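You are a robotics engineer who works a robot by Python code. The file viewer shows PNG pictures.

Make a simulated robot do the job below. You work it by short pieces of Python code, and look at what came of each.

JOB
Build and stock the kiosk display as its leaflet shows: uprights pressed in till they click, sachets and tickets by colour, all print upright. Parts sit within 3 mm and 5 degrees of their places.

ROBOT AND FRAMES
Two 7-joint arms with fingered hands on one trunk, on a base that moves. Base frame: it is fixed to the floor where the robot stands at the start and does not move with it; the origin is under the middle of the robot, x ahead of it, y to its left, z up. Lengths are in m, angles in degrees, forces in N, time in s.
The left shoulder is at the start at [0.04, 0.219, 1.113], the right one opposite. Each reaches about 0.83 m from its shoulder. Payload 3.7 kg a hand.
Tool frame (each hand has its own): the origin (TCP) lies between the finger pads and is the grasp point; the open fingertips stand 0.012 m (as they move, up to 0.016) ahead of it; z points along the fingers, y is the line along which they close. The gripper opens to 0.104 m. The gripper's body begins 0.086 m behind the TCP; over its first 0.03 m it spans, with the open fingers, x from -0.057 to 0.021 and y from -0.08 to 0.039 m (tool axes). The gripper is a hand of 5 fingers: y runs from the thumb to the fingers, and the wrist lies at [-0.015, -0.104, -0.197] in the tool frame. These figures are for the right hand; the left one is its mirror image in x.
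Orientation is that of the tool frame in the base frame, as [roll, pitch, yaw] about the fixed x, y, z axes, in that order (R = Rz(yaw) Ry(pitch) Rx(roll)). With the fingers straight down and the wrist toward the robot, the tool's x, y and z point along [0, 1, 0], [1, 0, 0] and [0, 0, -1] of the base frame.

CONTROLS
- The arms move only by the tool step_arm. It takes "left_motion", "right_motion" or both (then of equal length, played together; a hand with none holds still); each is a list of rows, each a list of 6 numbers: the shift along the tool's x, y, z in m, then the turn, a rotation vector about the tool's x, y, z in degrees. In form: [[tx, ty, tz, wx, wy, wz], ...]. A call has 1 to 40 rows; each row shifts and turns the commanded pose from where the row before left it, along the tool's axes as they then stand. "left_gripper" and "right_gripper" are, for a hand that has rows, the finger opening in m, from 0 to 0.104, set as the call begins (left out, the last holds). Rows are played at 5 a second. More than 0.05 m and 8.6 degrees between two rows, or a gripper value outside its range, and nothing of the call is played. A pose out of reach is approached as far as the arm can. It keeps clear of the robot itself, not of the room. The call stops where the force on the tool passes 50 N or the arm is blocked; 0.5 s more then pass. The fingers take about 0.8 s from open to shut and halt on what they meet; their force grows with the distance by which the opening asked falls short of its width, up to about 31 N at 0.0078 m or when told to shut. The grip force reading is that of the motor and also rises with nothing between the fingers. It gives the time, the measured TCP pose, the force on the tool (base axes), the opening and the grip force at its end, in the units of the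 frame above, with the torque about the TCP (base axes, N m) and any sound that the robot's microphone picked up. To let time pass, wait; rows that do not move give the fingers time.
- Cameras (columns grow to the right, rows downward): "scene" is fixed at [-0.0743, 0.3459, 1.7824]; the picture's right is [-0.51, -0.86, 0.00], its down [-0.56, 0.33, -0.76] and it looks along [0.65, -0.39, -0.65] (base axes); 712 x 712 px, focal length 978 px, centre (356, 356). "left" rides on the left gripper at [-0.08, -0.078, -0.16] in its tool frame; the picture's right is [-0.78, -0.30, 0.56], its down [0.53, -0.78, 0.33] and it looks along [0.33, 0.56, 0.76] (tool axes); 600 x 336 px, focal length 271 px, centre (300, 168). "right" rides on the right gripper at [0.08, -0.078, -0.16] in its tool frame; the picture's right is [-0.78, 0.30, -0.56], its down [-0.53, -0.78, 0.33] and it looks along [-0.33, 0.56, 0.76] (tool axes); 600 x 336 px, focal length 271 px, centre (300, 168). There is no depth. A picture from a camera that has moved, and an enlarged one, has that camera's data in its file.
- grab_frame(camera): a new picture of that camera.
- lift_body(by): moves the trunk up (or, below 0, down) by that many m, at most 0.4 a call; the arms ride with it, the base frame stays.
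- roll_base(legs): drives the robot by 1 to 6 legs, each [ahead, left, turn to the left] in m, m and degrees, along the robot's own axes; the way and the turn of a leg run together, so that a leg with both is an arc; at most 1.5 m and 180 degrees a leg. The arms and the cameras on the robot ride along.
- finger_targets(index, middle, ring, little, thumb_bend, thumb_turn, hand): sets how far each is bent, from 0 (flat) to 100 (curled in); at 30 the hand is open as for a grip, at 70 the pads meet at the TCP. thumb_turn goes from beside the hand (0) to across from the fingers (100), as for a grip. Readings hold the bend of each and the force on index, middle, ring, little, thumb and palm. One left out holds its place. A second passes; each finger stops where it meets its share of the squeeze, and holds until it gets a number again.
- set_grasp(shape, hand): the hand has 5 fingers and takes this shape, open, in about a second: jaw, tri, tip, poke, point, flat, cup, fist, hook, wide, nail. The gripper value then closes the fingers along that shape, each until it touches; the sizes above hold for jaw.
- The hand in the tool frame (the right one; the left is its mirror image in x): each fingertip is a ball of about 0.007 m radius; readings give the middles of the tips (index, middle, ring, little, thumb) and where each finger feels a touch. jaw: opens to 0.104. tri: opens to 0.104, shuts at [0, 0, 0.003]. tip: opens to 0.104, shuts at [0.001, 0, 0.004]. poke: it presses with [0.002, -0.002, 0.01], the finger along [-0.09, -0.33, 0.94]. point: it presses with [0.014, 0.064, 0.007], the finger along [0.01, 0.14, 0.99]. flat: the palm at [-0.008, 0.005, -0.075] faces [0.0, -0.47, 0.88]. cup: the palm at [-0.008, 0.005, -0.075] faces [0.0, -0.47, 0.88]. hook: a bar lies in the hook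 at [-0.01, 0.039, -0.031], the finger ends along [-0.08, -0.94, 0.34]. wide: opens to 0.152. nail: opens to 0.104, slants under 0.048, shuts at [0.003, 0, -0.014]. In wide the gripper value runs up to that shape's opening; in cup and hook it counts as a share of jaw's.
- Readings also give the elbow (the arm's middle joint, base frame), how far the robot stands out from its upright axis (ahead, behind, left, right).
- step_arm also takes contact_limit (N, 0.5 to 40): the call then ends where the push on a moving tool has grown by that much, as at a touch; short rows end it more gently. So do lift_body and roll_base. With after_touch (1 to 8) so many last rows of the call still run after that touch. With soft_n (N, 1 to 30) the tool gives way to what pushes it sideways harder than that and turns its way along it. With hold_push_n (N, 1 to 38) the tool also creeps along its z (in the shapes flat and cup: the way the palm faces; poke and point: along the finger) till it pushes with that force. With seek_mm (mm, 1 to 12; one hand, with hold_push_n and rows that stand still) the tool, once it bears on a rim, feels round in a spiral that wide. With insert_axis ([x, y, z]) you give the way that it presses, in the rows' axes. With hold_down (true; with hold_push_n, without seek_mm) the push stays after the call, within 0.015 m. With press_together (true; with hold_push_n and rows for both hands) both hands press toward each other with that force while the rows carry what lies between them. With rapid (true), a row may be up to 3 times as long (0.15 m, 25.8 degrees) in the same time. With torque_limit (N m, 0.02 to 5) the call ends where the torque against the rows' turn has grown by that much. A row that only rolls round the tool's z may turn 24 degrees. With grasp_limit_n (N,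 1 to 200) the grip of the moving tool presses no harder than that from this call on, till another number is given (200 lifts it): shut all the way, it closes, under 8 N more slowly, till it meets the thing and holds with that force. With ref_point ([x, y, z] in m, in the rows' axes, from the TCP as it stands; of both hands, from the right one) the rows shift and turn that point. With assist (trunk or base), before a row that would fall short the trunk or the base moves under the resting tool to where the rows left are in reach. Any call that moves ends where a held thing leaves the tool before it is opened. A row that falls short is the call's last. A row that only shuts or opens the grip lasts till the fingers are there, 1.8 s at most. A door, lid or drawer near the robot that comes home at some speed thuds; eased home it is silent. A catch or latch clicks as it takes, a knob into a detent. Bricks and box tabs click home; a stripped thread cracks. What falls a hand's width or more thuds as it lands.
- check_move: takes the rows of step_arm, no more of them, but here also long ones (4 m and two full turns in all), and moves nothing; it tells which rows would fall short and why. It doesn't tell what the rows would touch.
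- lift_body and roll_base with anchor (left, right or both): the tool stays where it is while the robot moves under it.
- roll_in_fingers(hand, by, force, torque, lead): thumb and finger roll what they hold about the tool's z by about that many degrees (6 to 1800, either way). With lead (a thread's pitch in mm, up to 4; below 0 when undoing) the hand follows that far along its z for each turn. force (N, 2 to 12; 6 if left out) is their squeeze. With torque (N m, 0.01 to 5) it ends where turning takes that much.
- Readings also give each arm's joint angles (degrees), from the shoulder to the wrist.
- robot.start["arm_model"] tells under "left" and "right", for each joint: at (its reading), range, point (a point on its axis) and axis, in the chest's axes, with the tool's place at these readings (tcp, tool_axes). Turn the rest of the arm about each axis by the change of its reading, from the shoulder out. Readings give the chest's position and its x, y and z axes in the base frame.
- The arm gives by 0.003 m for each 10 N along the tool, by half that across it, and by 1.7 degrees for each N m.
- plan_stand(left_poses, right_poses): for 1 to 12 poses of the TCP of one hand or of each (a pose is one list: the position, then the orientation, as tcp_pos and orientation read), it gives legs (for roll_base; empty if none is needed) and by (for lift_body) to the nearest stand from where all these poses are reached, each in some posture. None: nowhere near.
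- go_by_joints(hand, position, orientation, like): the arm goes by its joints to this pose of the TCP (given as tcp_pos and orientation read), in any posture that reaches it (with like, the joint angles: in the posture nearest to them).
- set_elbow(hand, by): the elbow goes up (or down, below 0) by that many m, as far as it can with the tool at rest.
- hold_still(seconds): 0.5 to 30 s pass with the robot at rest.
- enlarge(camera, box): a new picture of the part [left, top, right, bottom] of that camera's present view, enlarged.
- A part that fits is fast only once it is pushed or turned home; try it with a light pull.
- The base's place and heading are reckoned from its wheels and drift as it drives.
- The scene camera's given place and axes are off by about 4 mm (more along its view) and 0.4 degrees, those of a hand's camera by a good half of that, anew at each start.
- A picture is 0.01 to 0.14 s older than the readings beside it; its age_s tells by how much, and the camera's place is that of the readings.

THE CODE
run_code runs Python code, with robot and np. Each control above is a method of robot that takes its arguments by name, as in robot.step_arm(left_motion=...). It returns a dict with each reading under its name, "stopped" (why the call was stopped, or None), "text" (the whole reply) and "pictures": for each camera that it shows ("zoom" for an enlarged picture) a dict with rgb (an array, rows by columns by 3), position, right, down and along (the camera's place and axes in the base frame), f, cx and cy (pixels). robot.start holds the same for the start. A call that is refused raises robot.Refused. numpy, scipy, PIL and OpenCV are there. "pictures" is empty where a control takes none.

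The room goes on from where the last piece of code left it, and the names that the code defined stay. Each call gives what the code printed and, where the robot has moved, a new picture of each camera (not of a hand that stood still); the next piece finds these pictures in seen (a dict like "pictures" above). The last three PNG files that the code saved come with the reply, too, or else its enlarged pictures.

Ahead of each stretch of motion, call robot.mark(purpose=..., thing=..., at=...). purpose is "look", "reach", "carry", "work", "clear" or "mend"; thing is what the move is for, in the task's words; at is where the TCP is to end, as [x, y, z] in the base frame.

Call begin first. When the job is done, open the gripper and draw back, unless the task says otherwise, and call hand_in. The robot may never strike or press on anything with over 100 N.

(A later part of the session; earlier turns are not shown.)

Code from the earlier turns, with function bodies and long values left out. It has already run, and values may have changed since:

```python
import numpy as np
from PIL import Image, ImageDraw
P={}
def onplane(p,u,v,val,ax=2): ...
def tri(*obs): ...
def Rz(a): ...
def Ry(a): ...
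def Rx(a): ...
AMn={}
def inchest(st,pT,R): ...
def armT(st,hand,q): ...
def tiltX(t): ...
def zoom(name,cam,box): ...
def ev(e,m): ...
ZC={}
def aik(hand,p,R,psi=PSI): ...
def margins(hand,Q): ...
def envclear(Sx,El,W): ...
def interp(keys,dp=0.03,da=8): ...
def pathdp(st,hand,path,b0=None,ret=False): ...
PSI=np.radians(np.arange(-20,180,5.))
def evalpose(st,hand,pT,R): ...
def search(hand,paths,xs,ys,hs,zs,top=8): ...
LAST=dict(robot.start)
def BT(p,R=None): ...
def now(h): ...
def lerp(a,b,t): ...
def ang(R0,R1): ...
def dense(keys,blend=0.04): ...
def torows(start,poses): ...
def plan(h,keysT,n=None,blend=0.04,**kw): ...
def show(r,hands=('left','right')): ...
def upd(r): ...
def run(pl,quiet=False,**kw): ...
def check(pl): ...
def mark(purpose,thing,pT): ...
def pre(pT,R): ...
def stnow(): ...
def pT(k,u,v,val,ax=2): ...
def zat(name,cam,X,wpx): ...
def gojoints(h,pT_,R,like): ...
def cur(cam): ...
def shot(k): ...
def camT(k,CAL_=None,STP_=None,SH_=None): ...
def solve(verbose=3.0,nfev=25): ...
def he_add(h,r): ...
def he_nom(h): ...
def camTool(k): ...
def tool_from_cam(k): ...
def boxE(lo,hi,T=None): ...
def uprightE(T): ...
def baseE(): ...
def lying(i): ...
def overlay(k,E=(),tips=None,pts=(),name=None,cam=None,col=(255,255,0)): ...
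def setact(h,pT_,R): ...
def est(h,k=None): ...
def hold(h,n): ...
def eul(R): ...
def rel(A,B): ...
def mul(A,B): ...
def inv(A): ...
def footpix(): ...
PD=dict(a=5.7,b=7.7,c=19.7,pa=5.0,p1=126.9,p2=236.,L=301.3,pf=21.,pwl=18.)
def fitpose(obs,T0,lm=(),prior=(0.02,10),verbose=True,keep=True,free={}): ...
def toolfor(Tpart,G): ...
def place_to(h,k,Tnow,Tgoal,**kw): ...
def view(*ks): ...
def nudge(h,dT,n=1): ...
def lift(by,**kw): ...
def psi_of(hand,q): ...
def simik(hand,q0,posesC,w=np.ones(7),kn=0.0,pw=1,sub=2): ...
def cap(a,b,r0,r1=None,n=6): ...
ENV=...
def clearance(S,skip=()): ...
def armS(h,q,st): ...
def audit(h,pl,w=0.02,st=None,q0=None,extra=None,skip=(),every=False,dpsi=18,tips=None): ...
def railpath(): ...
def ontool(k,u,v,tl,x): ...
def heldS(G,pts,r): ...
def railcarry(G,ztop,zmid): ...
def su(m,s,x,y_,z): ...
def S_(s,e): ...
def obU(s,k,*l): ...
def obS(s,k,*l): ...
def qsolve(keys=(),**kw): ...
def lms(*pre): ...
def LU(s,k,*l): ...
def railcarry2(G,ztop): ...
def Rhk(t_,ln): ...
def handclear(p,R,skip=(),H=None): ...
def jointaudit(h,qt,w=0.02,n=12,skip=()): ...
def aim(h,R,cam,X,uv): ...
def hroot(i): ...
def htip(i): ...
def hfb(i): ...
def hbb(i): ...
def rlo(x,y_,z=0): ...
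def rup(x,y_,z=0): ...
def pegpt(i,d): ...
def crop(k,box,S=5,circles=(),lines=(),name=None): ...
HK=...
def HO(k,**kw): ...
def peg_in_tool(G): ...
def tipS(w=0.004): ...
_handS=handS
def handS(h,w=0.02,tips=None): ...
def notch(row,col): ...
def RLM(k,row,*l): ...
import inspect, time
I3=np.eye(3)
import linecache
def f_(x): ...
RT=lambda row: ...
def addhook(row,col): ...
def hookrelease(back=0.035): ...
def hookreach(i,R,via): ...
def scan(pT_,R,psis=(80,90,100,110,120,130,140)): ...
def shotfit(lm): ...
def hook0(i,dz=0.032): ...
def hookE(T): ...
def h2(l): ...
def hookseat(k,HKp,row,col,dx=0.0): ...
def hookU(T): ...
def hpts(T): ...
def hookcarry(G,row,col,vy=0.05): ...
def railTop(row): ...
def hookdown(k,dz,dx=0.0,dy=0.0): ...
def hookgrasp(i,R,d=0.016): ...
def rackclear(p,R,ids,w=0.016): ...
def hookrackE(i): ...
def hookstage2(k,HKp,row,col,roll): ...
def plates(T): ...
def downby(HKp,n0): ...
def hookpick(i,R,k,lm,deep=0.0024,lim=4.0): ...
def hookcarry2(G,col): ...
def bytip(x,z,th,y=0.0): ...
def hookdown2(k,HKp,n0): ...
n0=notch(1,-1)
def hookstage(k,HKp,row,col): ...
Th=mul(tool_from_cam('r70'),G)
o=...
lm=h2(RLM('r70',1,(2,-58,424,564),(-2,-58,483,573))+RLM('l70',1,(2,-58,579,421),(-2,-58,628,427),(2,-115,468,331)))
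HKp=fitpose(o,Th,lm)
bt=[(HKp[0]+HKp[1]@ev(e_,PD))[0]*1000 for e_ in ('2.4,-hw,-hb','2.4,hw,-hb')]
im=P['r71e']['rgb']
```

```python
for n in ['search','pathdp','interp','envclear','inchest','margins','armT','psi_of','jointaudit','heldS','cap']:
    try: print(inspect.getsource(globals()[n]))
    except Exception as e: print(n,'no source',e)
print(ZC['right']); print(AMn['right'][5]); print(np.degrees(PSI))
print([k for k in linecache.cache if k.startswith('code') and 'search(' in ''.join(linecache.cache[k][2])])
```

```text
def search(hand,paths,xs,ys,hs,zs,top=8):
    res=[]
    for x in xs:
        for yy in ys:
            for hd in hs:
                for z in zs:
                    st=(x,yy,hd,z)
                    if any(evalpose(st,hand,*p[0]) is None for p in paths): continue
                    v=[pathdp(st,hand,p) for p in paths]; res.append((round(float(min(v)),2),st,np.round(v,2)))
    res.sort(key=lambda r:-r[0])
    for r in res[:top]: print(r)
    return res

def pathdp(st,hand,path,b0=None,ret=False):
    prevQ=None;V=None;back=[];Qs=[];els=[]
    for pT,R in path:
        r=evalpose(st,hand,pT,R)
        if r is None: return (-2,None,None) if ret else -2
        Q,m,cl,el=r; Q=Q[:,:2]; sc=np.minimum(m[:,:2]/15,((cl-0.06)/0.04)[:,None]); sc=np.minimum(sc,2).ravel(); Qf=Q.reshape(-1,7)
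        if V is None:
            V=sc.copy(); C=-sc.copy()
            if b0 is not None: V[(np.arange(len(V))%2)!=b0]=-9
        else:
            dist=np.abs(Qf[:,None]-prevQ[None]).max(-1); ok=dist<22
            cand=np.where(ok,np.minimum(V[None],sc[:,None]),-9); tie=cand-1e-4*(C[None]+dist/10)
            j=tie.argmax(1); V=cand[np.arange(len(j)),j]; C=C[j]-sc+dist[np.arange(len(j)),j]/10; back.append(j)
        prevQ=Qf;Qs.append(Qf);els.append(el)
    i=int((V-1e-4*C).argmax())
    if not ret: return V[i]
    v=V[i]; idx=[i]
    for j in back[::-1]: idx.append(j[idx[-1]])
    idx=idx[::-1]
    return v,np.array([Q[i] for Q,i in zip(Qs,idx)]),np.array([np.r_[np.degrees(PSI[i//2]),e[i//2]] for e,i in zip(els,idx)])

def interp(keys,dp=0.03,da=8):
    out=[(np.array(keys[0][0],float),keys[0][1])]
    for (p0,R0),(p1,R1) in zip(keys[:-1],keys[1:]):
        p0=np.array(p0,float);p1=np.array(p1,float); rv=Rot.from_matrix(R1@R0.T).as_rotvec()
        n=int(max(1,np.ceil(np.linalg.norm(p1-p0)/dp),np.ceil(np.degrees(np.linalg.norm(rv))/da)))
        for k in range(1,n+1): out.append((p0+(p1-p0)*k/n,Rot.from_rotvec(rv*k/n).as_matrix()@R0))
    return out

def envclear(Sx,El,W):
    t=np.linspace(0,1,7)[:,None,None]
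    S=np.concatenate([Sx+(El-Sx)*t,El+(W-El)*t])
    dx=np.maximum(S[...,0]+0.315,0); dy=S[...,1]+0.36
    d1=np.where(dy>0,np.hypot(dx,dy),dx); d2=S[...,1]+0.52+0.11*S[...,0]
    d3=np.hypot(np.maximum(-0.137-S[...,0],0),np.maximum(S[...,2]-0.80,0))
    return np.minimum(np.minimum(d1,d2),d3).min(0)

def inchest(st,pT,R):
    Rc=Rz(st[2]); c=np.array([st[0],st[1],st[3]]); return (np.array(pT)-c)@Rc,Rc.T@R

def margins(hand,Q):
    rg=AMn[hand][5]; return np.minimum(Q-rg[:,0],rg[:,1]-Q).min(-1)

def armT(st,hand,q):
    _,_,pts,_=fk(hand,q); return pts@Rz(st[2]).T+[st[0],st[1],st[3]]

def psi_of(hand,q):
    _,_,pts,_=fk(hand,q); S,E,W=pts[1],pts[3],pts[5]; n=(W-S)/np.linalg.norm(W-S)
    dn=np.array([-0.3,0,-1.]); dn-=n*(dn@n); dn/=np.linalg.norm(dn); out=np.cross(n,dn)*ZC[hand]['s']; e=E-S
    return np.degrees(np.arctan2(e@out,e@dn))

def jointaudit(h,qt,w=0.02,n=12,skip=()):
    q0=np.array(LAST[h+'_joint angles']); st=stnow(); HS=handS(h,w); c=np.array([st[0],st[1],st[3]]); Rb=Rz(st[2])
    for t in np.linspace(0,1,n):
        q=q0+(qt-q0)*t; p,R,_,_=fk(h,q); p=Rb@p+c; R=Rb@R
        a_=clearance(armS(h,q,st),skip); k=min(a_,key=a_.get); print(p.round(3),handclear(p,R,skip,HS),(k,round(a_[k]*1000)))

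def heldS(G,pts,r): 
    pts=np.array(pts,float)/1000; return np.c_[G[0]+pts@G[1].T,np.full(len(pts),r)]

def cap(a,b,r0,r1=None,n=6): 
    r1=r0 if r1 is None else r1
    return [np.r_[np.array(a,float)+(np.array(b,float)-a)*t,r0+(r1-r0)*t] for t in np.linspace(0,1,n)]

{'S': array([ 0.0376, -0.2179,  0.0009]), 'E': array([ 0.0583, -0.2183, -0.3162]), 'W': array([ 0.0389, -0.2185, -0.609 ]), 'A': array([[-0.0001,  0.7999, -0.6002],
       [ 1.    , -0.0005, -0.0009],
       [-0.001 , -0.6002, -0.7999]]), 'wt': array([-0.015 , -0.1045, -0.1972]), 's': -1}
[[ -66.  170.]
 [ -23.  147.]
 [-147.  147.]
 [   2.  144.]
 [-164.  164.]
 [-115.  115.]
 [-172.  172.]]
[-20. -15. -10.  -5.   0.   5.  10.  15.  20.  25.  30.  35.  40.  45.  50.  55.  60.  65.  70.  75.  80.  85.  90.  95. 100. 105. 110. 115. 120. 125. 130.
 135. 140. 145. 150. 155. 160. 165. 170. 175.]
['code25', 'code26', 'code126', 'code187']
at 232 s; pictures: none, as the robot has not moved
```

```python
zoom('l71w','left',[420,0,600,101]); zoom('s71w','scene',[250,200,420,370])
def handov(k,tl,H,S=2,name=None):
    cs=[(tl[0]+tl[1]@s[:3],s[3],(0,255,255)) for s in H]; h_,w_=P[k]['rgb'].shape[:2]
    crop(k,(0,0,w_,h_),S,cs,name=name)
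tl=lerp(now('right'),tool_from_cam('r71'),0.5)
handov('l71w',tl,handS('right',0.002))
handov('l68',tool_from_cam('r68'),handS('right',0.002))
print([k for k in P if k[0]=='l'][-60:]); print(LAST['right_fingertips'])
view('l61')
```

```text
['l21_r', 'l21_l', 'l22_r', 'l22_l', 'l23_a', 'l24_e', 'l24_n', 'l25_r', 'l25_l', 'l26_r', 'l26_l', 'l27_r', 'l27_l', 'l28_r', 'l28_l', 'l30', 'l30_p', 'l30_u', 'l31', 'l32', 'l33', 'l34', 'l35', 'l36', 'l37', 'l38', 'l39', 'l40', 'l41', 'l41w', 'l42', 'l43', 'l44', 'l45', 'l46', 'l47', 'l48', 'l49', 'l50', 'l51', 'l52', 'l53', 'l54', 'l55', 'l56', 'l57', 'l58', 'l59', 'l61', 'l62', 'l63', 'l64', 'l65', 'l66', 'l67', 'l68', 'l69', 'l70', 'l71', 'l71w']
[[0.0009, 0.0062, 0.0044], [-0.0089, -0.003, -0.055], [-0.026, -0.006, -0.0618], [-0.0361, -0.0068, -0.0681], [0.0004, -0.0088, 0.0032]]
at 232 s; pictures: c_l71w.png, c_l68.png, v_l61.png
```

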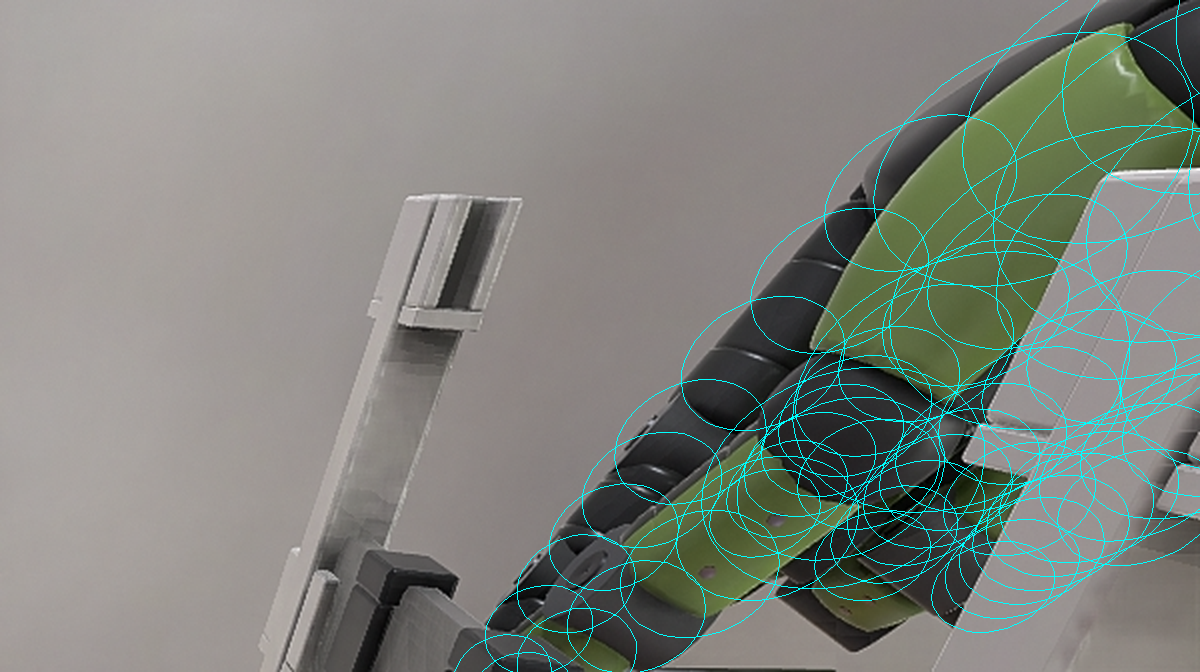

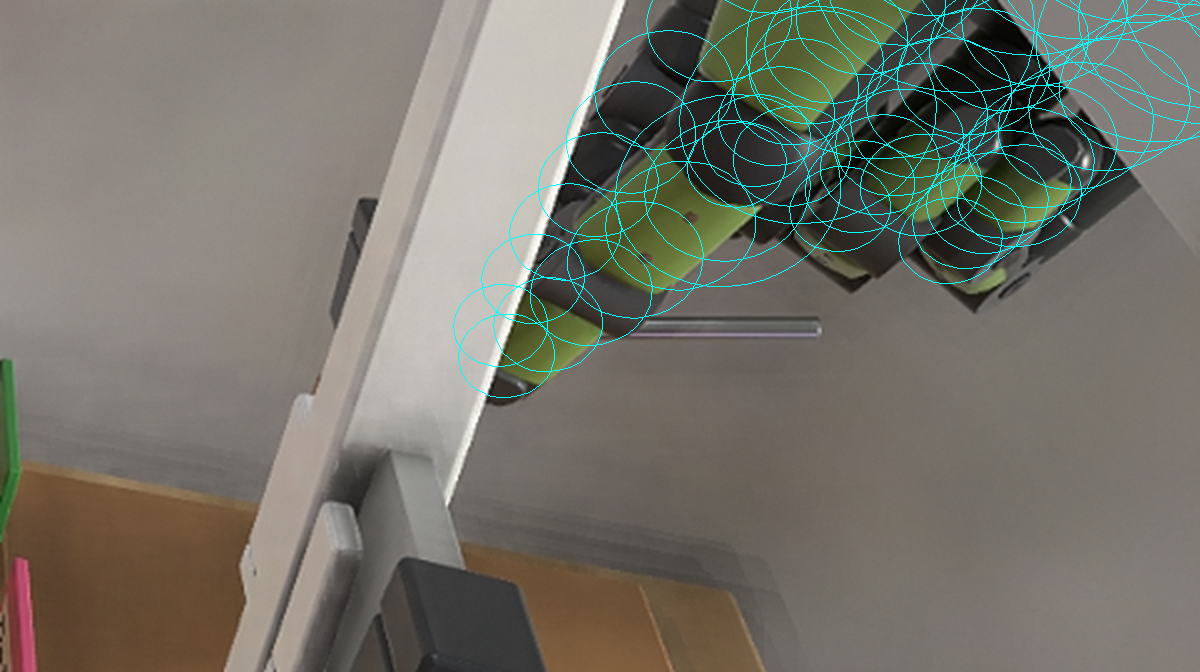

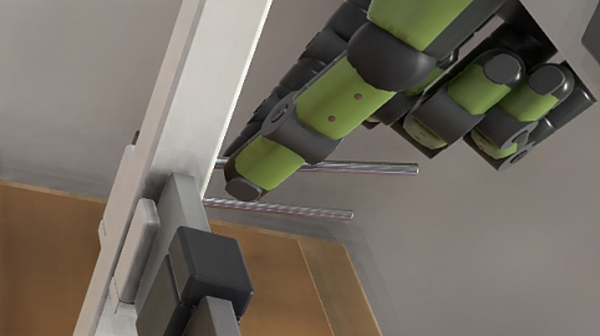

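```python
def intool(k,X_): 
    tl=tool_from_cam(k); return (X_-tl[0])@tl[1]*1000
for nm,kr,ur,kl,ul in [('idxDIP','r41',(878,115),'l41',(900,232)),('thIP','r41',(806,515),'l41',(1015,323)),('idxDIP','r42',(808,90),'l42',(765,170)),('thIP','r42',(730,495),'l42',(890,253)),('idxDIP','r64',(868,111),'l64',(858,226)),('thIP','r64',(782,527),'l64',(1033,160))]:
    X_,e_=tri((camT(kr),ur[0]/2,ur[1]/2),(camT(kl),ul[0]/2,ul[1]/2)); print(nm,intool(kr,X_).round(1),e_.round(1))
# rays of the right camera cut with planes x=const of the tool
def toolpt(k,u,v,x): 
    return onplane(camTool(k),u,v,x/1000,0)*1000
for x in (9,11,13): print(x,'DIP',toolpt('r60b',574/2,423/2,x).round(1),'PIP',toolpt('r60b',760/2,215/2,x).round(1))
zoom('r71h','right',[260,100,440,201]); crop('r71h',(0,0,600,336),2)
```

```text
idxDIP [ 11.7  12.1 -11.8] [0.3 0.3]
thIP [ 10.5 -16.  -17.6] [0.1 0.1]
idxDIP [ 10.9  12.6 -10.6] [0. 0.]
thIP [ 10.1 -16.4 -17.1] [0.1 0.1]
idxDIP [ 10.8  14.2 -10.5] [0.2 0.2]
thIP [ 10.3 -16.  -17.3] [0.1 0.1]
9 DIP [ 9.  26.1 -8.4] PIP [  9.   38.9 -26.9]
11 DIP [ 11.   23.2 -12.6] PIP [ 11.   35.7 -30.6]
13 DIP [ 13.   20.4 -16.8] PIP [ 13.   32.5 -34.3]
at 232 s; pictures: c_r71h.png
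```

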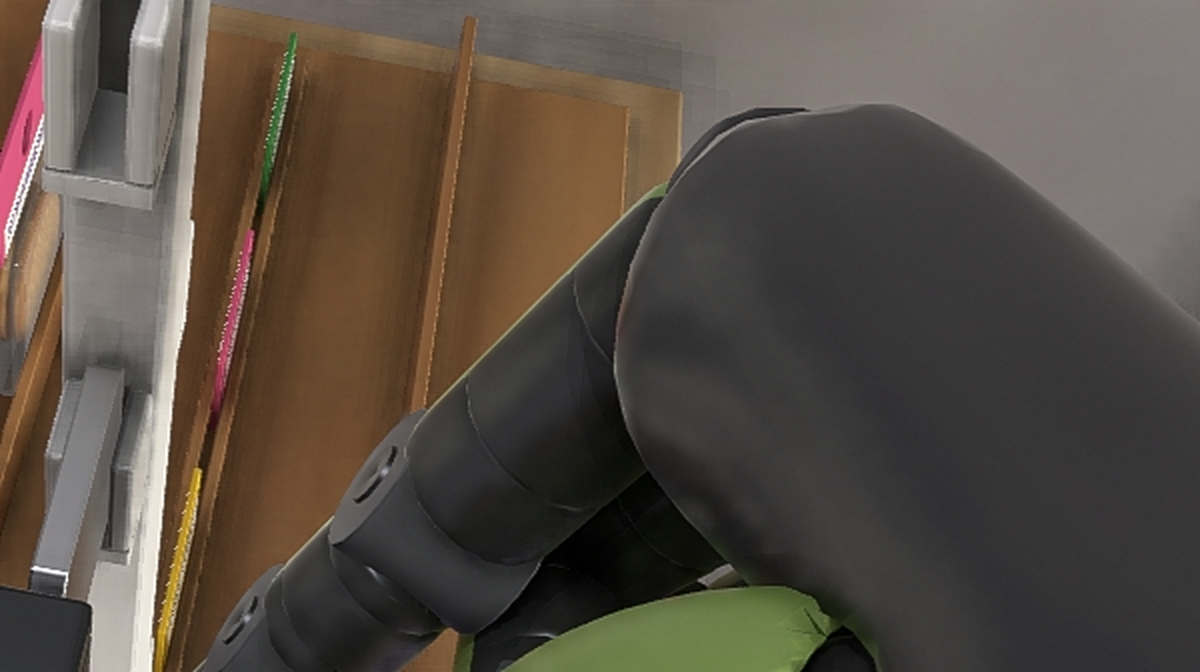

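```python
addhook(1,-1)
def pegline(row,col):
    o_=notch(row,col)+[0,0,0.0018]; return o_+ev(HK['root'],PD),o_+ev(HK['tip'],PD)
for row in (0,1):
    for col in (1,0,-1): ENV.pop('pg%d%+d'%(row,col),None)
PEGS={'pg%d%+d'%(r_,c_):pegline(r_,c_) for r_ in (0,1) for c_ in (1,0,-1)}
def clearance(S,skip=()):
    out={}
    for n,(lo,hi) in ENV.items():
        if n in skip: continue
        lo=np.array(lo)/1000;hi=np.array(hi)/1000; d=np.linalg.norm(np.maximum(0,np.maximum(lo-S[:,:3],S[:,:3]-hi)),axis=1)-S[:,3]; out[n]=d.min()
    for n,(a_,b_) in PEGS.items():
        if n in skip: continue
        u=b_-a_; t=np.clip((S[:,:3]-a_)@u/(u@u),0,1); out[n]=(np.linalg.norm(S[:,:3]-a_-t[:,None]*u,axis=1)-S[:,3]-0.002).min()
    return out
ENV['railLo']=([-2.2,-116,890],[2.2,116,915.5]); ENV['railUp']=([-2.2,-116,1000],[2.2,116,1025.5])
def tipS(w):
    y_=w/2+0.007; k=w/2
    S=cap([0.0015,y_,0.004],[0.003,0.014+k*0.9,-0.011],0.007,0.0085,4)+cap([0.003,0.014+k*0.9,-0.011],[0.005,0.025+k*0.7,-0.032],0.0085,0.0095,4)+cap([0.005,0.025+k*0.7,-0.032],[0.011,0.029,-0.079],0.0095,0.012,6)
    S+=cap([0,-y_,0.003],[0,-0.016-k*0.85,-0.017],0.008,0.0105,4)+cap([0,-0.016-k*0.85,-0.017],[0,-0.034-k*0.5,-0.05],0.0105,0.013,4)+cap([0,-0.034-k*0.5,-0.05],[0,-0.035,-0.095],0.015,0.022,4)
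    for mx,px_,dz in ((-0.008,-0.009,0),(-0.027,-0.026,-0.005),(-0.045,-0.040,-0.013)):
        S+=cap([mx,0.029,-0.079],[px_,0.013,-0.035+dz],0.012,0.0105,5)+cap([px_,0.013,-0.035+dz],[px_,-0.008,-0.042+dz],0.0105,0.009,3)+[np.r_[px_,-0.004,-0.055+dz,0.008]]
    for mx in (0.006,-0.017,-0.04): S+=cap([mx,0.022,-0.088],[mx*0.8-0.003,-0.035,-0.125],0.017,0.02,5)
    S+=cap([-0.015,-0.045,-0.125],[-0.015,-0.08,-0.165],0.036,0.04,3)+[np.r_[0.085,-0.083,-0.171,0.024]]+cap([0.02,-0.09,-0.175],[0.085,-0.083,-0.175],0.012,n=4)
    return np.array(S)
def handS(h,w=0.02,tips=None):
    if tips is None and LAST[h+'_shape']=='tip':
        S=tipS(w)
        if h=='left': S[:,0]*=-1
        return S
    return _handS(h,w,tips)
PADC=np.array([0.001,-0.0005,0.0035])
def pegat(row,col,X_): 
    a_,b_=pegline(row,col); return a_+(b_-a_)*(X_-a_[0])/(b_[0]-a_[0])
def sacG(d,off,lean=0):
    """sachet frame: origin at hole centre, x back, y left, z up; returns its pose in the tool"""
    Rt=Rx(lean)@tiltX(0); pt=np.array([0,-off,0.0135-d])-Rt@PADC; return rel((pt,Rt),(np.zeros(3),I3))
def topk(c,n=4): return {k:round(v*1000,1) for k,v in sorted(c.items(),key=lambda kv:kv[1])[:n]}
for row in (0,1):
    for t_,d,ln in ([(15,24,0),(20,24,0),(25,24,0),(30,24,0),(25,18,0),(30,18,0),(20,24,15),(25,24,15),(25,24,-15),(20,26,30)] if row==0 else [(5,13,0),(10,13,0),(15,13,0),(15,24,0),(20,24,0),(10,10,0)]):
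        G_=sacG(d/1000,0.017,ln); res_={}
        for X_,w,dz in ((-0.072,0.002,0),(-0.055,0.002,0),(-0.035,0.002,0),(-0.035,0.010,-0.003)):
            p_,R_=toolfor((pegat(row,0,X_)+[0,0,dz],Ry(-t_)),G_); H=tipS(w); c=clearance(np.c_[p_+H[:,:3]@R_.T,H[:,3]])
            for k,v in c.items(): res_[k]=min(v,res_.get(k,9))
        print(row,(t_,d,ln),topk(res_,5))
```

```text
0 (15, 24, 0) {'hk0+0': np.float64(2.6), 'pg1+0': np.float64(3.8), 'pg1-1': np.float64(4.7), 'railLo': np.float64(5.2), 'pg0+0': np.float64(5.6)}
0 (20, 24, 0) {'hk0+0': np.float64(4.4), 'pg0+0': np.float64(5.1), 'railLo': np.float64(6.9), 'pg1+0': np.float64(8.0), 'pg1-1': np.float64(8.7)}
0 (25, 24, 0) {'pg0+0': np.float64(4.8), 'hk0+0': np.float64(6.0), 'railLo': np.float64(8.7), 'pg1+0': np.float64(11.8), 'pg1-1': np.float64(12.4)}
0 (30, 24, 0) {'pg0+0': np.float64(4.8), 'hk0+0': np.float64(7.6), 'railLo': np.float64(9.5), 'pg1+0': np.float64(14.5), 'pg1-1': np.float64(14.9)}
0 (25, 18, 0) {'pg0+0': np.float64(5.5), 'pg1+0': np.float64(7.4), 'pg1-1': np.float64(8.0), 'hk0+0': np.float64(9.0), 'railLo': np.float64(11.3)}
0 (30, 18, 0) {'pg0+0': np.float64(5.7), 'pg1+0': np.float64(10.1), 'hk0+0': np.float64(10.5), 'pg1-1': np.float64(10.6), 'railLo': np.float64(12.5)}
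0 (20, 24, 15) {'hk0+0': np.float64(6.8), 'railLo': np.float64(6.8), 'pg0+0': np.float64(7.7), 'pg1-1': np.float64(11.8), 'pg0-1': np.float64(13.8)}
0 (25, 24, 15) {'pg0+0': np.float64(7.7), 'hk0+0': np.float64(8.0), 'railLo': np.float64(8.7), 'pg0-1': np.float64(11.7), 'pg1-1': np.float64(17.1)}
0 (25, 24, -15) {'pg0+0': np.float64(-3.5), 'hk0+0': np.float64(5.0), 'railLo': np.float64(7.9), 'pg1+0': np.float64(9.1), 'pg1-1': np.float64(25.5)}
0 (20, 26, 30) {'pg0-1': np.float64(0.2), 'upR': np.float64(2.6), 'railLo': np.float64(5.4), 'hk0+0': np.float64(7.8), 'pg0+0': np.float64(8.9)}
1 (5, 13, 0) {'hk1+0': np.float64(2.9), 'railUp': np.float64(5.8), 'pg1+0': np.float64(7.2), 'hk1-1': np.float64(27.3), 'upR': np.float64(31.0)}
1 (10, 13, 0) {'hk1+0': np.float64(5.5), 'pg1+0': np.float64(7.1), 'railUp': np.float64(8.3), 'hk1-1': np.float64(30.0), 'upR': np.float64(33.2)}
1 (15, 13, 0) {'pg1+0': np.float64(6.7), 'hk1+0': np.float64(7.6), 'railUp': np.float64(10.1), 'hk1-1': np.float64(32.7), 'upR': np.float64(36.5)}
1 (15, 24, 0) {'hk1+0': np.float64(2.6), 'railUp': np.float64(5.2), 'pg1+0': np.float64(5.6), 'hk1-1': np.float64(24.7), 'pg1-1': np.float64(29.8)}
1 (20, 24, 0) {'hk1+0': np.float64(4.4), 'pg1+0': np.float64(5.1), 'railUp': np.float64(6.8), 'hk1-1': np.float64(27.1), 'pg1-1': np.float64(27.6)}
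1 (10, 10, 0) {'hk1+0': np.float64(6.7), 'pg1+0': np.float64(7.4), 'railUp': np.float64(9.4), 'hk1-1': np.float64(32.4), 'upR': np.float64(34.3)}
at 232 s; pictures: none, as the robot has not moved
```

```python
def Rl(t_,ln): return Ry(-t_)@Rx(ln)@tiltX(0)     # tilt back, lean to the right
def spath(sx,sy,row,col,d,t_,ln):
    R0=Rl(0,ln); R1=Rl(t_,ln); z=0.862-d; zp=(0.895 if row==0 else 1.012); Y=0.072*col-0.017
    return interp([([sx,sy-0.017,z],R0),([sx,sy-0.017,z+0.05],R0),([-0.06,-0.23,max(z+0.06,zp)],R1),([-0.10,Y,zp],R1),([-0.03,Y,zp],R1),([-0.05,Y,zp+0.03],R1)],0.05)
def allpaths(ln):
    Ps=[spath(0.06,-0.23,0,0,0.023,20,ln),spath(0.06,-0.40,0,-1,0.023,20,ln),spath(0.06,-0.315,0,1,0.023,20,ln),spath(0.12,-0.40,1,0,0.013,12,ln),spath(0.12,-0.315,1,1,0.013,12,ln),spath(0.12,-0.23,1,-1,0.013,12,ln)]
    R0=Rl(0,ln); R1=Rl(8,ln)
    Ps+=[interp([([0,-0.40,0.795],R0),([0,-0.40,0.83],R0),([-0.11,-0.2,0.85],R1),([-0.11,0.072,0.84],R1),([-0.092,0.072,0.805],R1)],0.05)]
    R0=Rl(0,0); Ps+=[interp([([0.1856,-0.315,0.815],R0),([0.1856,-0.315,0.9],R0),([0.1,-0.27,1.14],R0),([0,0,1.15],R0),([0,0,1.11],R0)],0.05)]
    return Ps
t0=time.time()
res=search('right',allpaths(10),(-0.48,-0.44,-0.40),(0.04,0.10,0.16),(-30,-15,0),(1.12,1.2),12); print(time.time()-t0)
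view('scene0')
```

```text
(-0.27, (-0.44, 0.04, -15, 1.12), array([ 0.01, -0.27,  0.09, -0.16, -0.17, -0.21, -0.01,  0.44]))
(-0.27, (-0.44, 0.04, -15, 1.2), array([ 0.55, -0.27,  0.61, -0.11,  0.21, -0.06, -0.01,  0.52]))
(-0.27, (-0.4, 0.04, -30, 1.12), array([ 0.2 , -0.27,  0.27, -0.11,  0.  , -0.08, -0.01,  0.63]))
(-0.3, (-0.48, 0.04, 0, 1.2), array([ 0.35, -0.27,  0.42, -0.12, -0.03, -0.3 , -0.01,  0.44]))
(-0.37, (-0.48, 0.04, 0, 1.12), array([-0.21, -0.37, -0.13, -0.27, -0.27, -0.27, -0.02,  0.41]))
(-0.41, (-0.48, 0.1, 0, 1.12), array([-0.33, -0.41, -0.24, -0.18, -0.06, -0.25, -0.02,  0.74]))
(-0.58, (-0.4, 0.04, -15, 1.2), array([ 0.12, -0.27,  0.19, -0.41, -0.32, -0.58, -0.01,  0.45]))
(-0.62, (-0.4, 0.04, -15, 1.12), array([-0.48, -0.62, -0.39, -0.32, -0.28, -0.48, -0.29,  0.4 ]))
(-0.63, (-0.4, 0.1, -15, 1.2), array([ 0.03, -0.27,  0.1 , -0.54, -0.44, -0.63, -0.01,  0.79]))
(-0.67, (-0.4, 0.1, -15, 1.12), array([-0.59, -0.67, -0.5 , -0.45, -0.35, -0.54, -0.29,  0.71]))
(-0.81, (-0.44, 0.04, 0, 1.2), array([-0.05, -0.27,  0.01, -0.64, -0.55, -0.81, -0.01,  0.47]))
(-0.83, (-0.44, 0.04, 0, 1.12), array([-0.69, -0.83, -0.61, -0.54, -0.46, -0.71, -0.49,  0.46]))
13.469807147979736
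at 232 s; pictures: v_scene0.png
```

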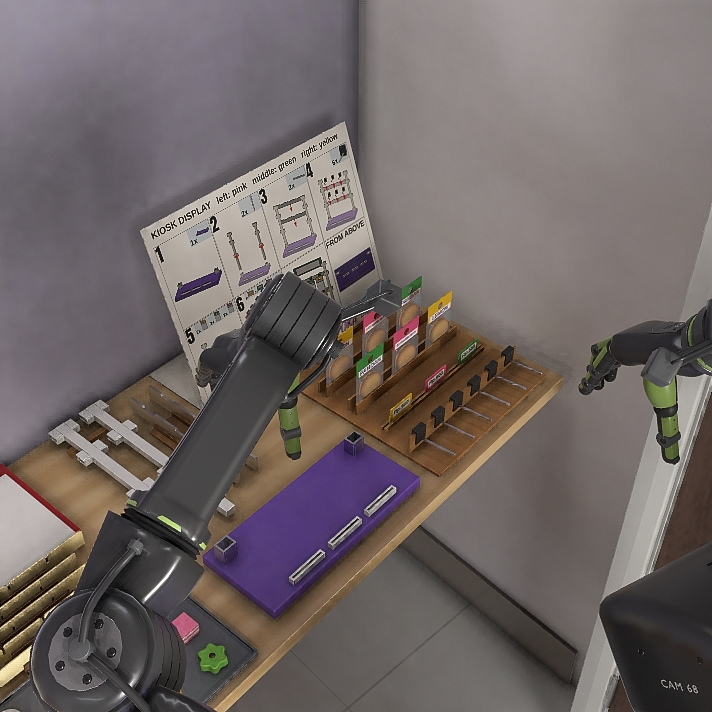

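```python
def spath(sx,sy,row,col,d,t_,ln,sg=-1):
    R0=Rl(0,ln); R1=Rl(t_,ln); z=0.862-d; zp=(0.895 if row==0 else 1.012); Y=0.072*col+sg*0.017
    return interp([([sx,sy+sg*0.017,z],R0),([sx,sy+sg*0.017,z+0.04],R0),([-0.05,-0.21,max(z+0.05,zp)],Rl(t_/2,ln)),([-0.085,Y,zp],R1),([-0.03,Y,zp],R1),([-0.05,Y,zp+0.03],R1)],0.06,10)
def spaths(ln,sg):
    return [spath(0.06,-0.40,0,-1,0.023,20,ln,sg),spath(0.06,-0.315,0,1,0.023,20,ln,sg),spath(0.12,-0.40,1,0,0.013,12,ln,sg),spath(0.12,-0.315,1,1,0.013,12,ln,sg)]
t0=time.time()
for ln in (0,-10):
    print('right',ln); search('right',spaths(ln,-1),(-0.52,-0.48,-0.44,-0.40),(0.04,0.10,0.16),(-45,-30,-15,0),(1.12,1.22),4)
for ln in (0,-12):
    print('left',ln); search('left',spaths(ln,1),(-0.62,-0.56,-0.50,-0.44),(0.0,0.06,0.12),(-75,-60,-45,-30),(1.12,1.22),4)
print(time.time()-t0)
```

```text
right 0
(0.16, (-0.44, 0.04, -15, 1.22), array([0.58, 1.01, 0.19, 0.16]))
(0.13, (-0.48, 0.04, 0, 1.22), array([0.58, 0.8 , 0.17, 0.13]))
(-0.18, (-0.4, 0.04, -15, 1.22), array([ 0.38,  0.56, -0.14, -0.18]))
(-0.22, (-0.52, 0.04, 0, 1.12), array([ 0.37,  0.75, -0.2 , -0.22]))
right -10
(0.3, (-0.52, 0.04, 0, 1.22), array([1.16, 1.33, 0.36, 0.3 ]))
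(0.02, (-0.4, 0.04, -30, 1.22), array([1.05, 0.86, 0.02, 0.02]))
(-0.04, (-0.48, 0.04, 0, 1.22), array([ 0.71,  0.87, -0.04, -0.01]))
(-0.05, (-0.48, 0.1, 0, 1.22), array([ 0.52,  0.75,  0.11, -0.05]))
left 0
(-1.48, (-0.56, 0.0, -75, 1.22), array([-0.38, -0.55, -1.48, -1.32]))
(-1.67, (-0.62, 0.0, -75, 1.12), array([-0.69, -0.7 , -1.67, -1.51]))
(-9.0, (-0.62, 0.0, -75, 1.22), array([ 0.13,  0.09, -9.  , -0.58]))
(-9.0, (-0.56, 0.0, -75, 1.12), array([-1.29, -1.36, -9.  , -9.  ]))
left -12
(-0.59, (-0.62, 0.0, -75, 1.22), array([ 0.12, -0.01, -0.59, -0.45]))
(-0.74, (-0.62, 0.0, -75, 1.12), array([-0.74, -0.55, -0.55, -0.38]))
(-1.27, (-0.56, 0.0, -60, 1.22), array([-0.11, -0.22, -1.27, -1.16]))
(-1.29, (-0.56, 0.0, -75, 1.22), array([-0.4 , -0.75, -1.29, -1.21]))
32.84617209434509
at 232 s; pictures: none, as the robot has not moved
```

```python
def explain(st,hand,path):
    v,Q,E=pathdp(st,hand,path,ret=True); print(st,round(v,2))
    for (p_,R_),q,e_ in zip(path,Q,E):
        r_=evalpose(st,hand,p_,R_); j=int(round((e_[0]+20)/5)); print('  ',p_.round(3),q.astype(int),'psi',int(e_[0]),'m',round(margins(hand,q)),'cl',round(r_[2][j],3),e_[1:].round(2))
explain((-0.44,0.04,-15,1.22),'right',spaths(0,-1)[2])
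explain((-0.44,0.04,-15,1.22),'right',spaths(0,-1)[0])
explain((-0.48,0.16,-15,1.2),'right',spaths(0,-1)[3])
```

```text
(-0.44, 0.04, -15, 1.22) 0.19
   [ 0.12  -0.417  0.849] [ 46   6  14  52  13 -67 -33] psi -10 m 30 cl 0.09 [-0.24 -0.28  1.02]
   [ 0.12  -0.417  0.889] [ 47   8   9  57  16 -73 -28] psi -5 m 32 cl 0.09 [-0.24 -0.3   1.03]
   [ 0.086 -0.376  0.914] [ 40   0  17  78   7 -84 -30] psi -14 m 23 cl 0.127 [-0.25 -0.24  0.99]
   [ 0.052 -0.334  0.938] [ 33   2   8  94  12 -91 -19] psi -5 m 24 cl 0.12 [-0.28 -0.25  0.97]
   [ 0.018 -0.293  0.963] [ 28   3   3 108  13 -97 -12] psi 0 m 17 cl 0.117 [-0.3  -0.24  0.95]
   [-0.016 -0.251  0.987] [  25    8   -5  120   16 -102    0] psi 10 m 12 cl 0.097 [-0.32 -0.26  0.95]
   [-0.05  -0.21   1.012] [  25    8  -12  131   15 -110    9] psi 14 m 5 cl 0.096 [-0.32 -0.26  0.95]
   [-0.059 -0.162  1.012] [  23    3  -19  134    6 -111   11] psi 14 m 4 cl 0.132 [-0.32 -0.23  0.94]
   [-0.068 -0.113  1.012] [  21   -2  -28  136   -3 -111   12] psi 14 m 3 cl 0.101 [-0.33 -0.19  0.93]
   [-0.076 -0.065  1.012] [  21   -4  -39  135  -10 -111   19] psi 20 m 3 cl 0.089 [-0.33 -0.18  0.93]
   [-0.085 -0.017  1.012] [  22   -7  -50  133  -17 -112   26] psi 25 m 3 cl 0.081 [-0.32 -0.16  0.94]
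   [-0.03  -0.017  1.012] [  24  -11  -42  123  -15 -104   21] psi 20 m 10 cl 0.082 [-0.3  -0.14  0.95]
   [-0.05  -0.017  1.042] [  23  -17  -41  127  -20 -110   14] psi 14 m 4 cl 0.071 [-0.3  -0.11  0.95]
(-0.44, 0.04, -15, 1.22) 0.58
   [ 0.06  -0.417  0.839] [ 35   3  21  71  12 -76 -37] psi -14 m 27 cl 0.083 [-0.27 -0.26  0.98]
   [ 0.06  -0.417  0.879] [ 37   6  17  75  14 -81 -32] psi -10 m 30 cl 0.083 [-0.27 -0.27  0.98]
   [ 0.032 -0.365  0.883] [ 28  -1  19  91  10 -85 -32] psi -14 m 21 cl 0.125 [-0.29 -0.22  0.95]
   [ 0.005 -0.314  0.887] [ 18   0   9 105  14 -85 -21] psi -5 m 24 cl 0.115 [-0.34 -0.22  0.93]
   [-0.023 -0.262  0.891] [ 10   5   0 116  14 -82  -8] psi 5 m 27 cl 0.116 [-0.39 -0.23  0.91]
   [-0.05  -0.21   0.895] [  3   6 -10 125   8 -80   0] psi 10 m 18 cl 0.132 [-0.43 -0.22  0.91]
   [-0.062 -0.17   0.895] [ -1   5 -17 129   1 -76   4] psi 10 m 14 cl 0.123 [-0.45 -0.21  0.9 ]
   [-0.073 -0.129  0.895] [ -5   5 -25 131  -7 -71  10] psi 10 m 12 cl 0.118 [-0.48 -0.2   0.9 ]
   [-0.085 -0.089  0.895] [ -5   9 -37 132 -18 -69  22] psi 14 m 12 cl 0.135 [-0.49 -0.21  0.91]
   [-0.03  -0.089  0.895] [  2   4 -34 123 -14 -68  20] psi 14 m 21 cl 0.111 [-0.43 -0.2   0.9 ]
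   [-0.05  -0.089  0.925] [  2   4 -35 129 -14 -75  19] psi 14 m 14 cl 0.111 [-0.43 -0.2   0.9 ]
(-0.48, 0.16, -15, 1.2) -9.0
   [ 0.12  -0.332  0.849] [ 67  11  21  14   7 -52 -40] psi -20 m 13 cl 0.175 [-0.23 -0.2   1.1 ]
   [ 0.12  -0.332  0.889] [ 65   9  21  28   5 -62 -37] psi -20 m 26 cl 0.175 [-0.23 -0.19  1.09]
   [ 0.086 -0.308  0.914] [ 52   8  13  58  13 -77 -30] psi -10 m 31 cl 0.185 [-0.26 -0.18  1.02]
   [ 0.052 -0.283  0.938] [ 44  14   2  76  23 -84 -18] psi 5 m 31 cl 0.155 [-0.3 -0.2  1. ]
   [ 0.018 -0.259  0.963] [ 39  21  -3  90  30 -88  -8] psi 14 m 26 cl 0.13 [-0.33 -0.22  0.98]
   [-0.016 -0.234  0.987] [ 35  25  -5 103  34 -93   0] psi 20 m 22 cl 0.12 [-0.36 -0.24  0.98]
   [-0.05  -0.21   1.012] [ 34  29  -7 114  38 -96   8] psi 25 m 18 cl 0.105 [-0.37 -0.26  0.98]
   [-0.057 -0.157  1.012] [ 34  28 -14 121  34 -98  17] psi 29 m 17 cl 0.113 [-0.37 -0.25  0.98]
   [-0.064 -0.104  1.012] [ 37  30 -26 126  32 -97  29] psi 40 m 17 cl 0.105 [-0.36 -0.25  0.99]
   [-0.071 -0.051  1.012] [  40   26  -35  130   26 -101   38] psi 45 m 14 cl 0.122 [-0.34 -0.24  0.99]
   [-0.078  0.002  1.012] [  51   26  -53  131   26 -101   54] psi 59 m 12 cl 0.115 [-0.31 -0.25  1.03]
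   [-0.085  0.055  1.012] [  56   19  -62  130   21 -105   62] psi 65 m 9 cl 0.155 [-0.27 -0.21  1.04]
   [-0.03   0.055  1.012] [ 66  21 -70 119  28 -93  66] psi 75 m 21 cl 0.148 [-0.25 -0.23  1.09]
   [-0.05   0.055  1.042] [ 73  22 -71 123  34 -96  71] psi 80 m 18 cl 0.144 [-0.25 -0.23  1.12]
at 232 s; pictures: none, as the robot has not moved
```

```python
t0=time.time()
for ln in (-15,-25,-35):
    print('right',ln); search('right',spaths(ln,1),(-0.56,-0.52,-0.48,-0.44),(0.06,0.12,0.18,0.24),(-30,-15,0),(1.14,1.22),5)
print(time.time()-t0)
```

```text
right -15
(0.21, (-0.48, 0.06, -15, 1.22), array([1.48, 0.9 , 0.23, 0.21]))
(0.15, (-0.52, 0.06, 0, 1.22), array([1.26, 0.97, 0.3 , 0.15]))
(0.08, (-0.44, 0.18, -15, 1.14), array([0.08, 0.39, 0.19, 0.25]))
(-0.02, (-0.56, 0.06, 0, 1.14), array([ 1.28,  0.86, -0.02, -0.01]))
(-0.02, (-0.44, 0.06, -30, 1.14), array([ 1.09,  0.13, -0.02,  0.04]))
right -25
(0.18, (-0.52, 0.12, 0, 1.22), array([1.27, 0.9 , 0.37, 0.18]))
(0.09, (-0.48, 0.06, -15, 1.22), array([1.44, 0.56, 0.09, 0.09]))
(0.06, (-0.52, 0.06, 0, 1.22), array([1.47, 0.66, 0.17, 0.06]))
(0.02, (-0.44, 0.18, -15, 1.14), array([0.24, 0.45, 0.08, 0.02]))
(-0.03, (-0.48, 0.12, -15, 1.14), array([ 0.97,  0.49, -0.03, -0.  ]))
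right -35
(0.33, (-0.44, 0.24, -15, 1.14), array([0.33, 0.6 , 0.36, 0.51]))
(0.25, (-0.48, 0.12, -15, 1.22), array([1.49, 0.5 , 0.25, 0.25]))
(0.21, (-0.52, 0.06, 0, 1.22), array([1.15, 0.51, 0.22, 0.21]))
(0.21, (-0.52, 0.12, 0, 1.22), array([1.55, 0.62, 0.26, 0.21]))
(0.13, (-0.56, 0.06, 0, 1.22), array([1.41, 0.73, 0.37, 0.13]))
25.405778169631958
at 232 s; pictures: none, as the robot has not moved
```

```python
def spath(sx,sy,row,col,d,t_,ln,sg=-1,t0_=10):
    R0=Rl(t0_,ln); R1=Rl(t_,ln); z=0.862-d; zp=(0.895 if row==0 else 1.012); Y=0.072*col+sg*0.017
    return interp([([sx,sy+sg*0.017,z],R0),([sx,sy+sg*0.017,z+0.04],R0),([-0.04,-0.22,max(z+0.05,zp-0.04)],R1),([-0.085,Y,zp],R1),([-0.03,Y,zp],R1),([-0.045,Y,zp+0.02],R1)],0.06,10)
def spaths(ln,sg,tu=15):
    return [spath(0.06,-0.40,0,-1,0.023,20,ln,sg),spath(0.06,-0.315,0,1,0.023,20,ln,sg),spath(0.12,-0.40,1,0,0.013,tu,ln,sg),spath(0.12,-0.315,1,1,0.013,tu,ln,sg),spath(0.12,-0.23,1,-1,0.013,tu,ln,sg)]
t0=time.time(); RES={}
for ln,sg in ((0,-1),(-15,1),(-30,1)):
    print('right',ln); RES[ln]=search('right',spaths(ln,sg),(-0.60,-0.56,-0.52,-0.48,-0.44),(0.04,0.10,0.16,0.22),(-30,-15,0),(1.16,1.22),5)
print(time.time()-t0)
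explain(RES[-30][0][1],'right',spaths(-30,1)[3])
```

```text
right 0
(0.49, (-0.48, 0.04, -15, 1.22), array([0.49, 1.36, 0.65, 0.65, 0.69]))
(0.45, (-0.52, 0.04, 0, 1.22), array([0.49, 1.29, 0.65, 0.55, 0.45]))
(0.42, (-0.56, 0.04, 0, 1.16), array([0.49, 1.39, 0.42, 0.51, 0.45]))
(0.28, (-0.44, 0.04, -30, 1.16), array([0.49, 0.98, 0.37, 0.57, 0.28]))
(0.22, (-0.52, 0.1, 0, 1.16), array([0.44, 0.73, 0.22, 0.39, 0.25]))
right -15
(0.65, (-0.56, 0.1, 0, 1.22), array([1.61, 1.51, 0.79, 0.65, 0.94]))
(0.49, (-0.44, 0.1, -30, 1.22), array([1.45, 0.85, 0.61, 0.49, 0.64]))
(0.47, (-0.6, 0.04, 0, 1.16), array([1.5 , 1.07, 0.47, 0.53, 0.61]))
(0.47, (-0.52, 0.04, -15, 1.22), array([1.28, 0.67, 0.47, 0.56, 0.74]))
(0.45, (-0.56, 0.04, 0, 1.22), array([1.61, 1.23, 0.66, 0.45, 0.79]))
right -30
(0.45, (-0.52, 0.1, -15, 1.22), array([1.75, 0.77, 0.49, 0.45, 0.78]))
(0.42, (-0.56, 0.1, 0, 1.22), array([1.86, 1.03, 0.63, 0.42, 0.91]))
(0.4, (-0.44, 0.16, -30, 1.16), array([1.2 , 0.54, 0.53, 0.51, 0.4 ]))
(0.36, (-0.52, 0.16, 0, 1.22), array([1.29, 1.08, 0.44, 0.36, 0.62]))
(0.35, (-0.48, 0.16, -15, 1.22), array([1.5 , 0.94, 0.48, 0.35, 0.84]))
38.32011532783508
(-0.52, 0.1, -15, 1.22) 0.45
   [ 0.12  -0.298  0.849] [ 49   8 -34  46  -7 -45  11] psi 35 m 31 cl 0.142 [-0.31 -0.22  1.03]
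   [ 0.12  -0.298  0.889] [ 49   8 -29  53  -6 -51   5] psi 29 m 31 cl 0.141 [-0.31 -0.22  1.03]
   [ 0.08  -0.278  0.91 ] [ 40   8 -24  73  -9 -61   2] psi 25 m 32 cl 0.144 [-0.34 -0.22  0.99]
   [ 0.04  -0.259  0.93 ] [ 32   7 -20  88 -12 -69  -1] psi 20 m 30 cl 0.158 [-0.37 -0.2   0.97]
   [ 0.    -0.24   0.951] [ 27   8 -20 101 -14 -76  -1] psi 20 m 31 cl 0.161 [-0.39 -0.2   0.95]
   [-0.04  -0.22   0.972] [ 24  11 -25 113 -14 -83   2] psi 25 m 30 cl 0.146 [-0.41 -0.21  0.95]
   [-0.048 -0.168  0.979] [ 35  19 -45 115 -10 -93  21] psi 45 m 21 cl 0.101 [-0.38 -0.26  0.98]
   [-0.055 -0.117  0.985] [  51   21  -66  115   -2 -102   40] psi 65 m 12 cl 0.082 [-0.33 -0.28  1.04]
   [-0.062 -0.066  0.992] [  69   16  -85  113   11 -108   59] psi 85 m 7 cl 0.103 [-0.28 -0.26  1.11]
   [-0.07  -0.014  0.999] [  85    6 -100  109   28 -107   78] psi 105 m 7 cl 0.161 [-0.24 -0.22  1.19]
   [-0.078  0.038  1.005] [  92   -4 -105  104   38 -107   86] psi 115 m 8 cl 0.2 [-0.22 -0.16  1.23]
   [-0.085  0.089  1.012] [  95  -14 -105   97   44 -107   89] psi 119 m 8 cl 0.2 [-0.22 -0.11  1.24]
   [-0.03   0.089  1.012] [  91  -13 -103   86   38 -101   79] psi 115 m 9 cl 0.2 [-0.22 -0.11  1.23]
   [-0.045  0.089  1.032] [  93  -12 -101   90   40 -104   79] psi 115 m 10 cl 0.2 [-0.22 -0.11  1.24]
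at 232 s; pictures: none, as the robot has not moved
```

```python
def spath(sx,sy,row,col,d,t_,ln,sg=-1,t0_=8):
    R0=Rl(t0_,ln); R1=Rl(t_,ln); z=0.862-d; zp=(0.895 if row==0 else 1.012); Y=0.072*col+sg*0.017; up_=0.105 if sx>0.1 else 0.045
    return interp([([sx,sy+sg*0.017,z],R0),([sx,sy+sg*0.017,z+up_],R0),([-0.04,-0.22,max(z+up_,zp-0.04)],R1),([-0.09,min(Y,-0.07),zp],R1),([-0.085,Y,zp],R1),([-0.03,Y,zp],R1),([-0.045,Y,zp+0.02],R1)],0.06,10)
def pathsA(ln,sg): return [spath(0.12,-0.40,0,0,0.023,20,ln,sg),spath(0.12,-0.315,0,1,0.023,20,ln,sg),spath(0.12,-0.23,0,-1,0.023,20,ln,sg)]
def pathsB(ln,sg): return [spath(0.06,-0.40,1,-1,0.013,15,ln,sg),spath(0.06,-0.315,1,1,0.013,15,ln,sg),spath(0.06,-0.23,1,0,0.013,15,ln,sg)]
t0=time.time()
for ln,sg in ((0,-1),(-15,1)):
    print('A',ln); search('right',pathsA(ln,sg),(-0.56,-0.52,-0.48,-0.44),(0.04,0.10,0.16,0.22),(-30,-15,0),(1.14,1.22),5)
    print('B',ln); search('right',pathsB(ln,sg),(-0.64,-0.60,-0.56,-0.52,-0.48),(0.04,0.10,0.16,0.22),(-30,-15,0),(1.14,1.22),5)
print(time.time()-t0)
```

```text
A 0
(0.67, (-0.52, 0.04, 0, 1.22), array([0.67, 0.93, 0.9 ]))
(0.67, (-0.48, 0.04, -15, 1.22), array([0.67, 1.14, 1.12]))
(0.65, (-0.44, 0.04, -15, 1.22), array([0.67, 0.67, 0.65]))
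(0.63, (-0.48, 0.04, -15, 1.14), array([0.67, 0.68, 0.63]))
(0.59, (-0.44, 0.1, -15, 1.22), array([0.61, 0.61, 0.59]))
B 0
(0.5, (-0.52, 0.1, -15, 1.14), array([0.5 , 0.55, 0.55]))
(0.5, (-0.48, 0.04, -15, 1.22), array([0.5, 0.6, 0.7]))
(0.49, (-0.56, 0.04, 0, 1.22), array([0.49, 0.84, 0.97]))
(0.48, (-0.52, 0.04, -15, 1.22), array([0.48, 0.89, 1.  ]))
(0.48, (-0.48, 0.1, -15, 1.22), array([0.48, 0.5 , 0.5 ]))
A -15
(1.23, (-0.56, 0.04, 0, 1.22), array([1.54, 1.23, 1.56]))
(1.13, (-0.48, 0.1, -15, 1.22), array([1.16, 1.13, 1.16]))
(0.95, (-0.52, 0.04, 0, 1.22), array([1.04, 0.95, 1.04]))
(0.94, (-0.52, 0.1, 0, 1.22), array([0.94, 0.94, 0.94]))
(0.8, (-0.56, 0.04, 0, 1.14), array([0.96, 0.8 , 1.16]))
B -15
(0.9, (-0.64, 0.04, 0, 1.22), array([1.12, 0.9 , 1.07]))
(0.9, (-0.56, 0.1, -15, 1.22), array([1.12, 0.9 , 0.96]))
(0.9, (-0.52, 0.16, -15, 1.22), array([1.06, 0.9 , 0.98]))
(0.86, (-0.48, 0.16, -30, 1.14), array([0.86, 0.86, 0.86]))
(0.84, (-0.6, 0.1, 0, 1.22), array([1.17, 0.84, 1.  ]))
28.644343852996826
at 232 s; pictures: none, as the robot has not moved
```

```python
def sseq(ln=0,sg=-1,tl_=22,tu=14,t0_=5):
    K=[]; tags=[]
    for sx,sy,row,col in [(0.06,-0.40,0,-1),(0.06,-0.23,0,0),(0.06,-0.315,0,1),(0.12,-0.23,1,-1),(0.12,-0.40,1,0),(0.12,-0.315,1,1)]:
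        R0=Rl(t0_,ln); R1=Rl(tl_ if row==0 else tu,ln); z=0.862-(0.023 if row==0 else 0.013); zp=(0.895 if row==0 else 1.012); Y=0.072*col+sg*0.017; y0=sy+sg*0.017
        K+=[([sx,y0,z+0.05],R0),([sx,y0,z],R0),([sx,y0,z+0.045],R0),([-0.04,-0.21,max(z+0.055,zp-0.04)],R1),([-0.095,min(Y,-0.11),zp],R1),([-0.085,Y,zp],R1),([-0.03,Y,zp],R1),([-0.04,Y,zp+0.025],R1),([-0.10,Y-0.01,zp+0.03],R1),([-0.09,-0.2,zp+0.03],R1)]
    return interp(K,0.04,8)
def simeval(st,path,psi0,hand='right',b=0,verbose=False,kn=0.01):
    r0=aik(hand,*inchest(st,*path[0]),np.radians([psi0]))
    if r0 is None: return None
    Q=simik(hand,r0[0][0,b],[inchest(st,*T) for T in path],kn=kn,pw=3,sub=1)
    m=margins(hand,Q); A=np.array([armT(st,hand,q) for q in Q]); cl=envclear(A[:,1],A[:,3],A[:,5]); El=(A[:,3]-[st[0],st[1],st[3]])@Rz(st[2])
    body=np.where(El[:,2]<-0.05,np.hypot(np.maximum(El[:,0]-0.1,0),np.maximum(El[:,1]*ZC[hand]['s']-0.12,0)),0.2)
    if verbose:
        for T,q,a_,b_,c_,e_ in list(zip(path,Q,m,cl,body,A[:,3]))[::verbose]: print(T[0].round(3),q.astype(int),round(psi_of(hand,q)),round(a_),round(b_*1000),round(c_*1000),e_.round(2))
    return round(float(min(m.min()/15,(cl.min()-0.06)/0.04,(body.min()-0.06)/0.04)),2),round(m.min()),round(cl.min()*1000),round(body.min()*1000)
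pS=sseq(); print(len(pS)); t0=time.time(); out=[]
for x in (-0.54,-0.51,-0.48):
    for y_ in (0.03,0.07,0.11):
        for hd in (-20,-10,0):
            st_=(x,y_,hd,1.225)
            if any(aik('right',*inchest(st_,*T),np.array([0.])) is None for T in pS[::3]): continue
            for ps in (0,15):
                out.append((simeval(st_,pS,ps),st_,ps))
out.sort(key=lambda r:-r[0][0]); [print(o) for o in out[:12]]; print(time.time()-t0)
```

```text
189
((-1.5, -19, 46, 0), (-0.54, 0.03, 0, 1.225), 0)
((-1.5, -5, 10, 0), (-0.54, 0.03, 0, 1.225), 15)
((-1.5, -15, 60, 0), (-0.54, 0.07, 0, 1.225), 0)
((-1.5, 0, 29, 0), (-0.54, 0.07, 0, 1.225), 15)
((-1.5, -21, 49, 0), (-0.51, 0.03, -10, 1.225), 0)
((-1.5, -8, 15, 0), (-0.51, 0.03, -10, 1.225), 15)
((-1.5, -9, 7, 0), (-0.51, 0.03, 0, 1.225), 15)
((-1.5, -20, 65, 0), (-0.51, 0.07, 0, 1.225), 0)
((-1.5, -5, 29, 0), (-0.51, 0.07, 0, 1.225), 15)
((-1.5, -14, 80, 0), (-0.51, 0.11, 0, 1.225), 0)
((-1.5, -1, 48, 0), (-0.51, 0.11, 0, 1.225), 15)
((-1.5, -13, 24, 0), (-0.48, 0.03, -20, 1.225), 15)
20.29200577735901
at 232 s; pictures: none, as the robot has not moved
```

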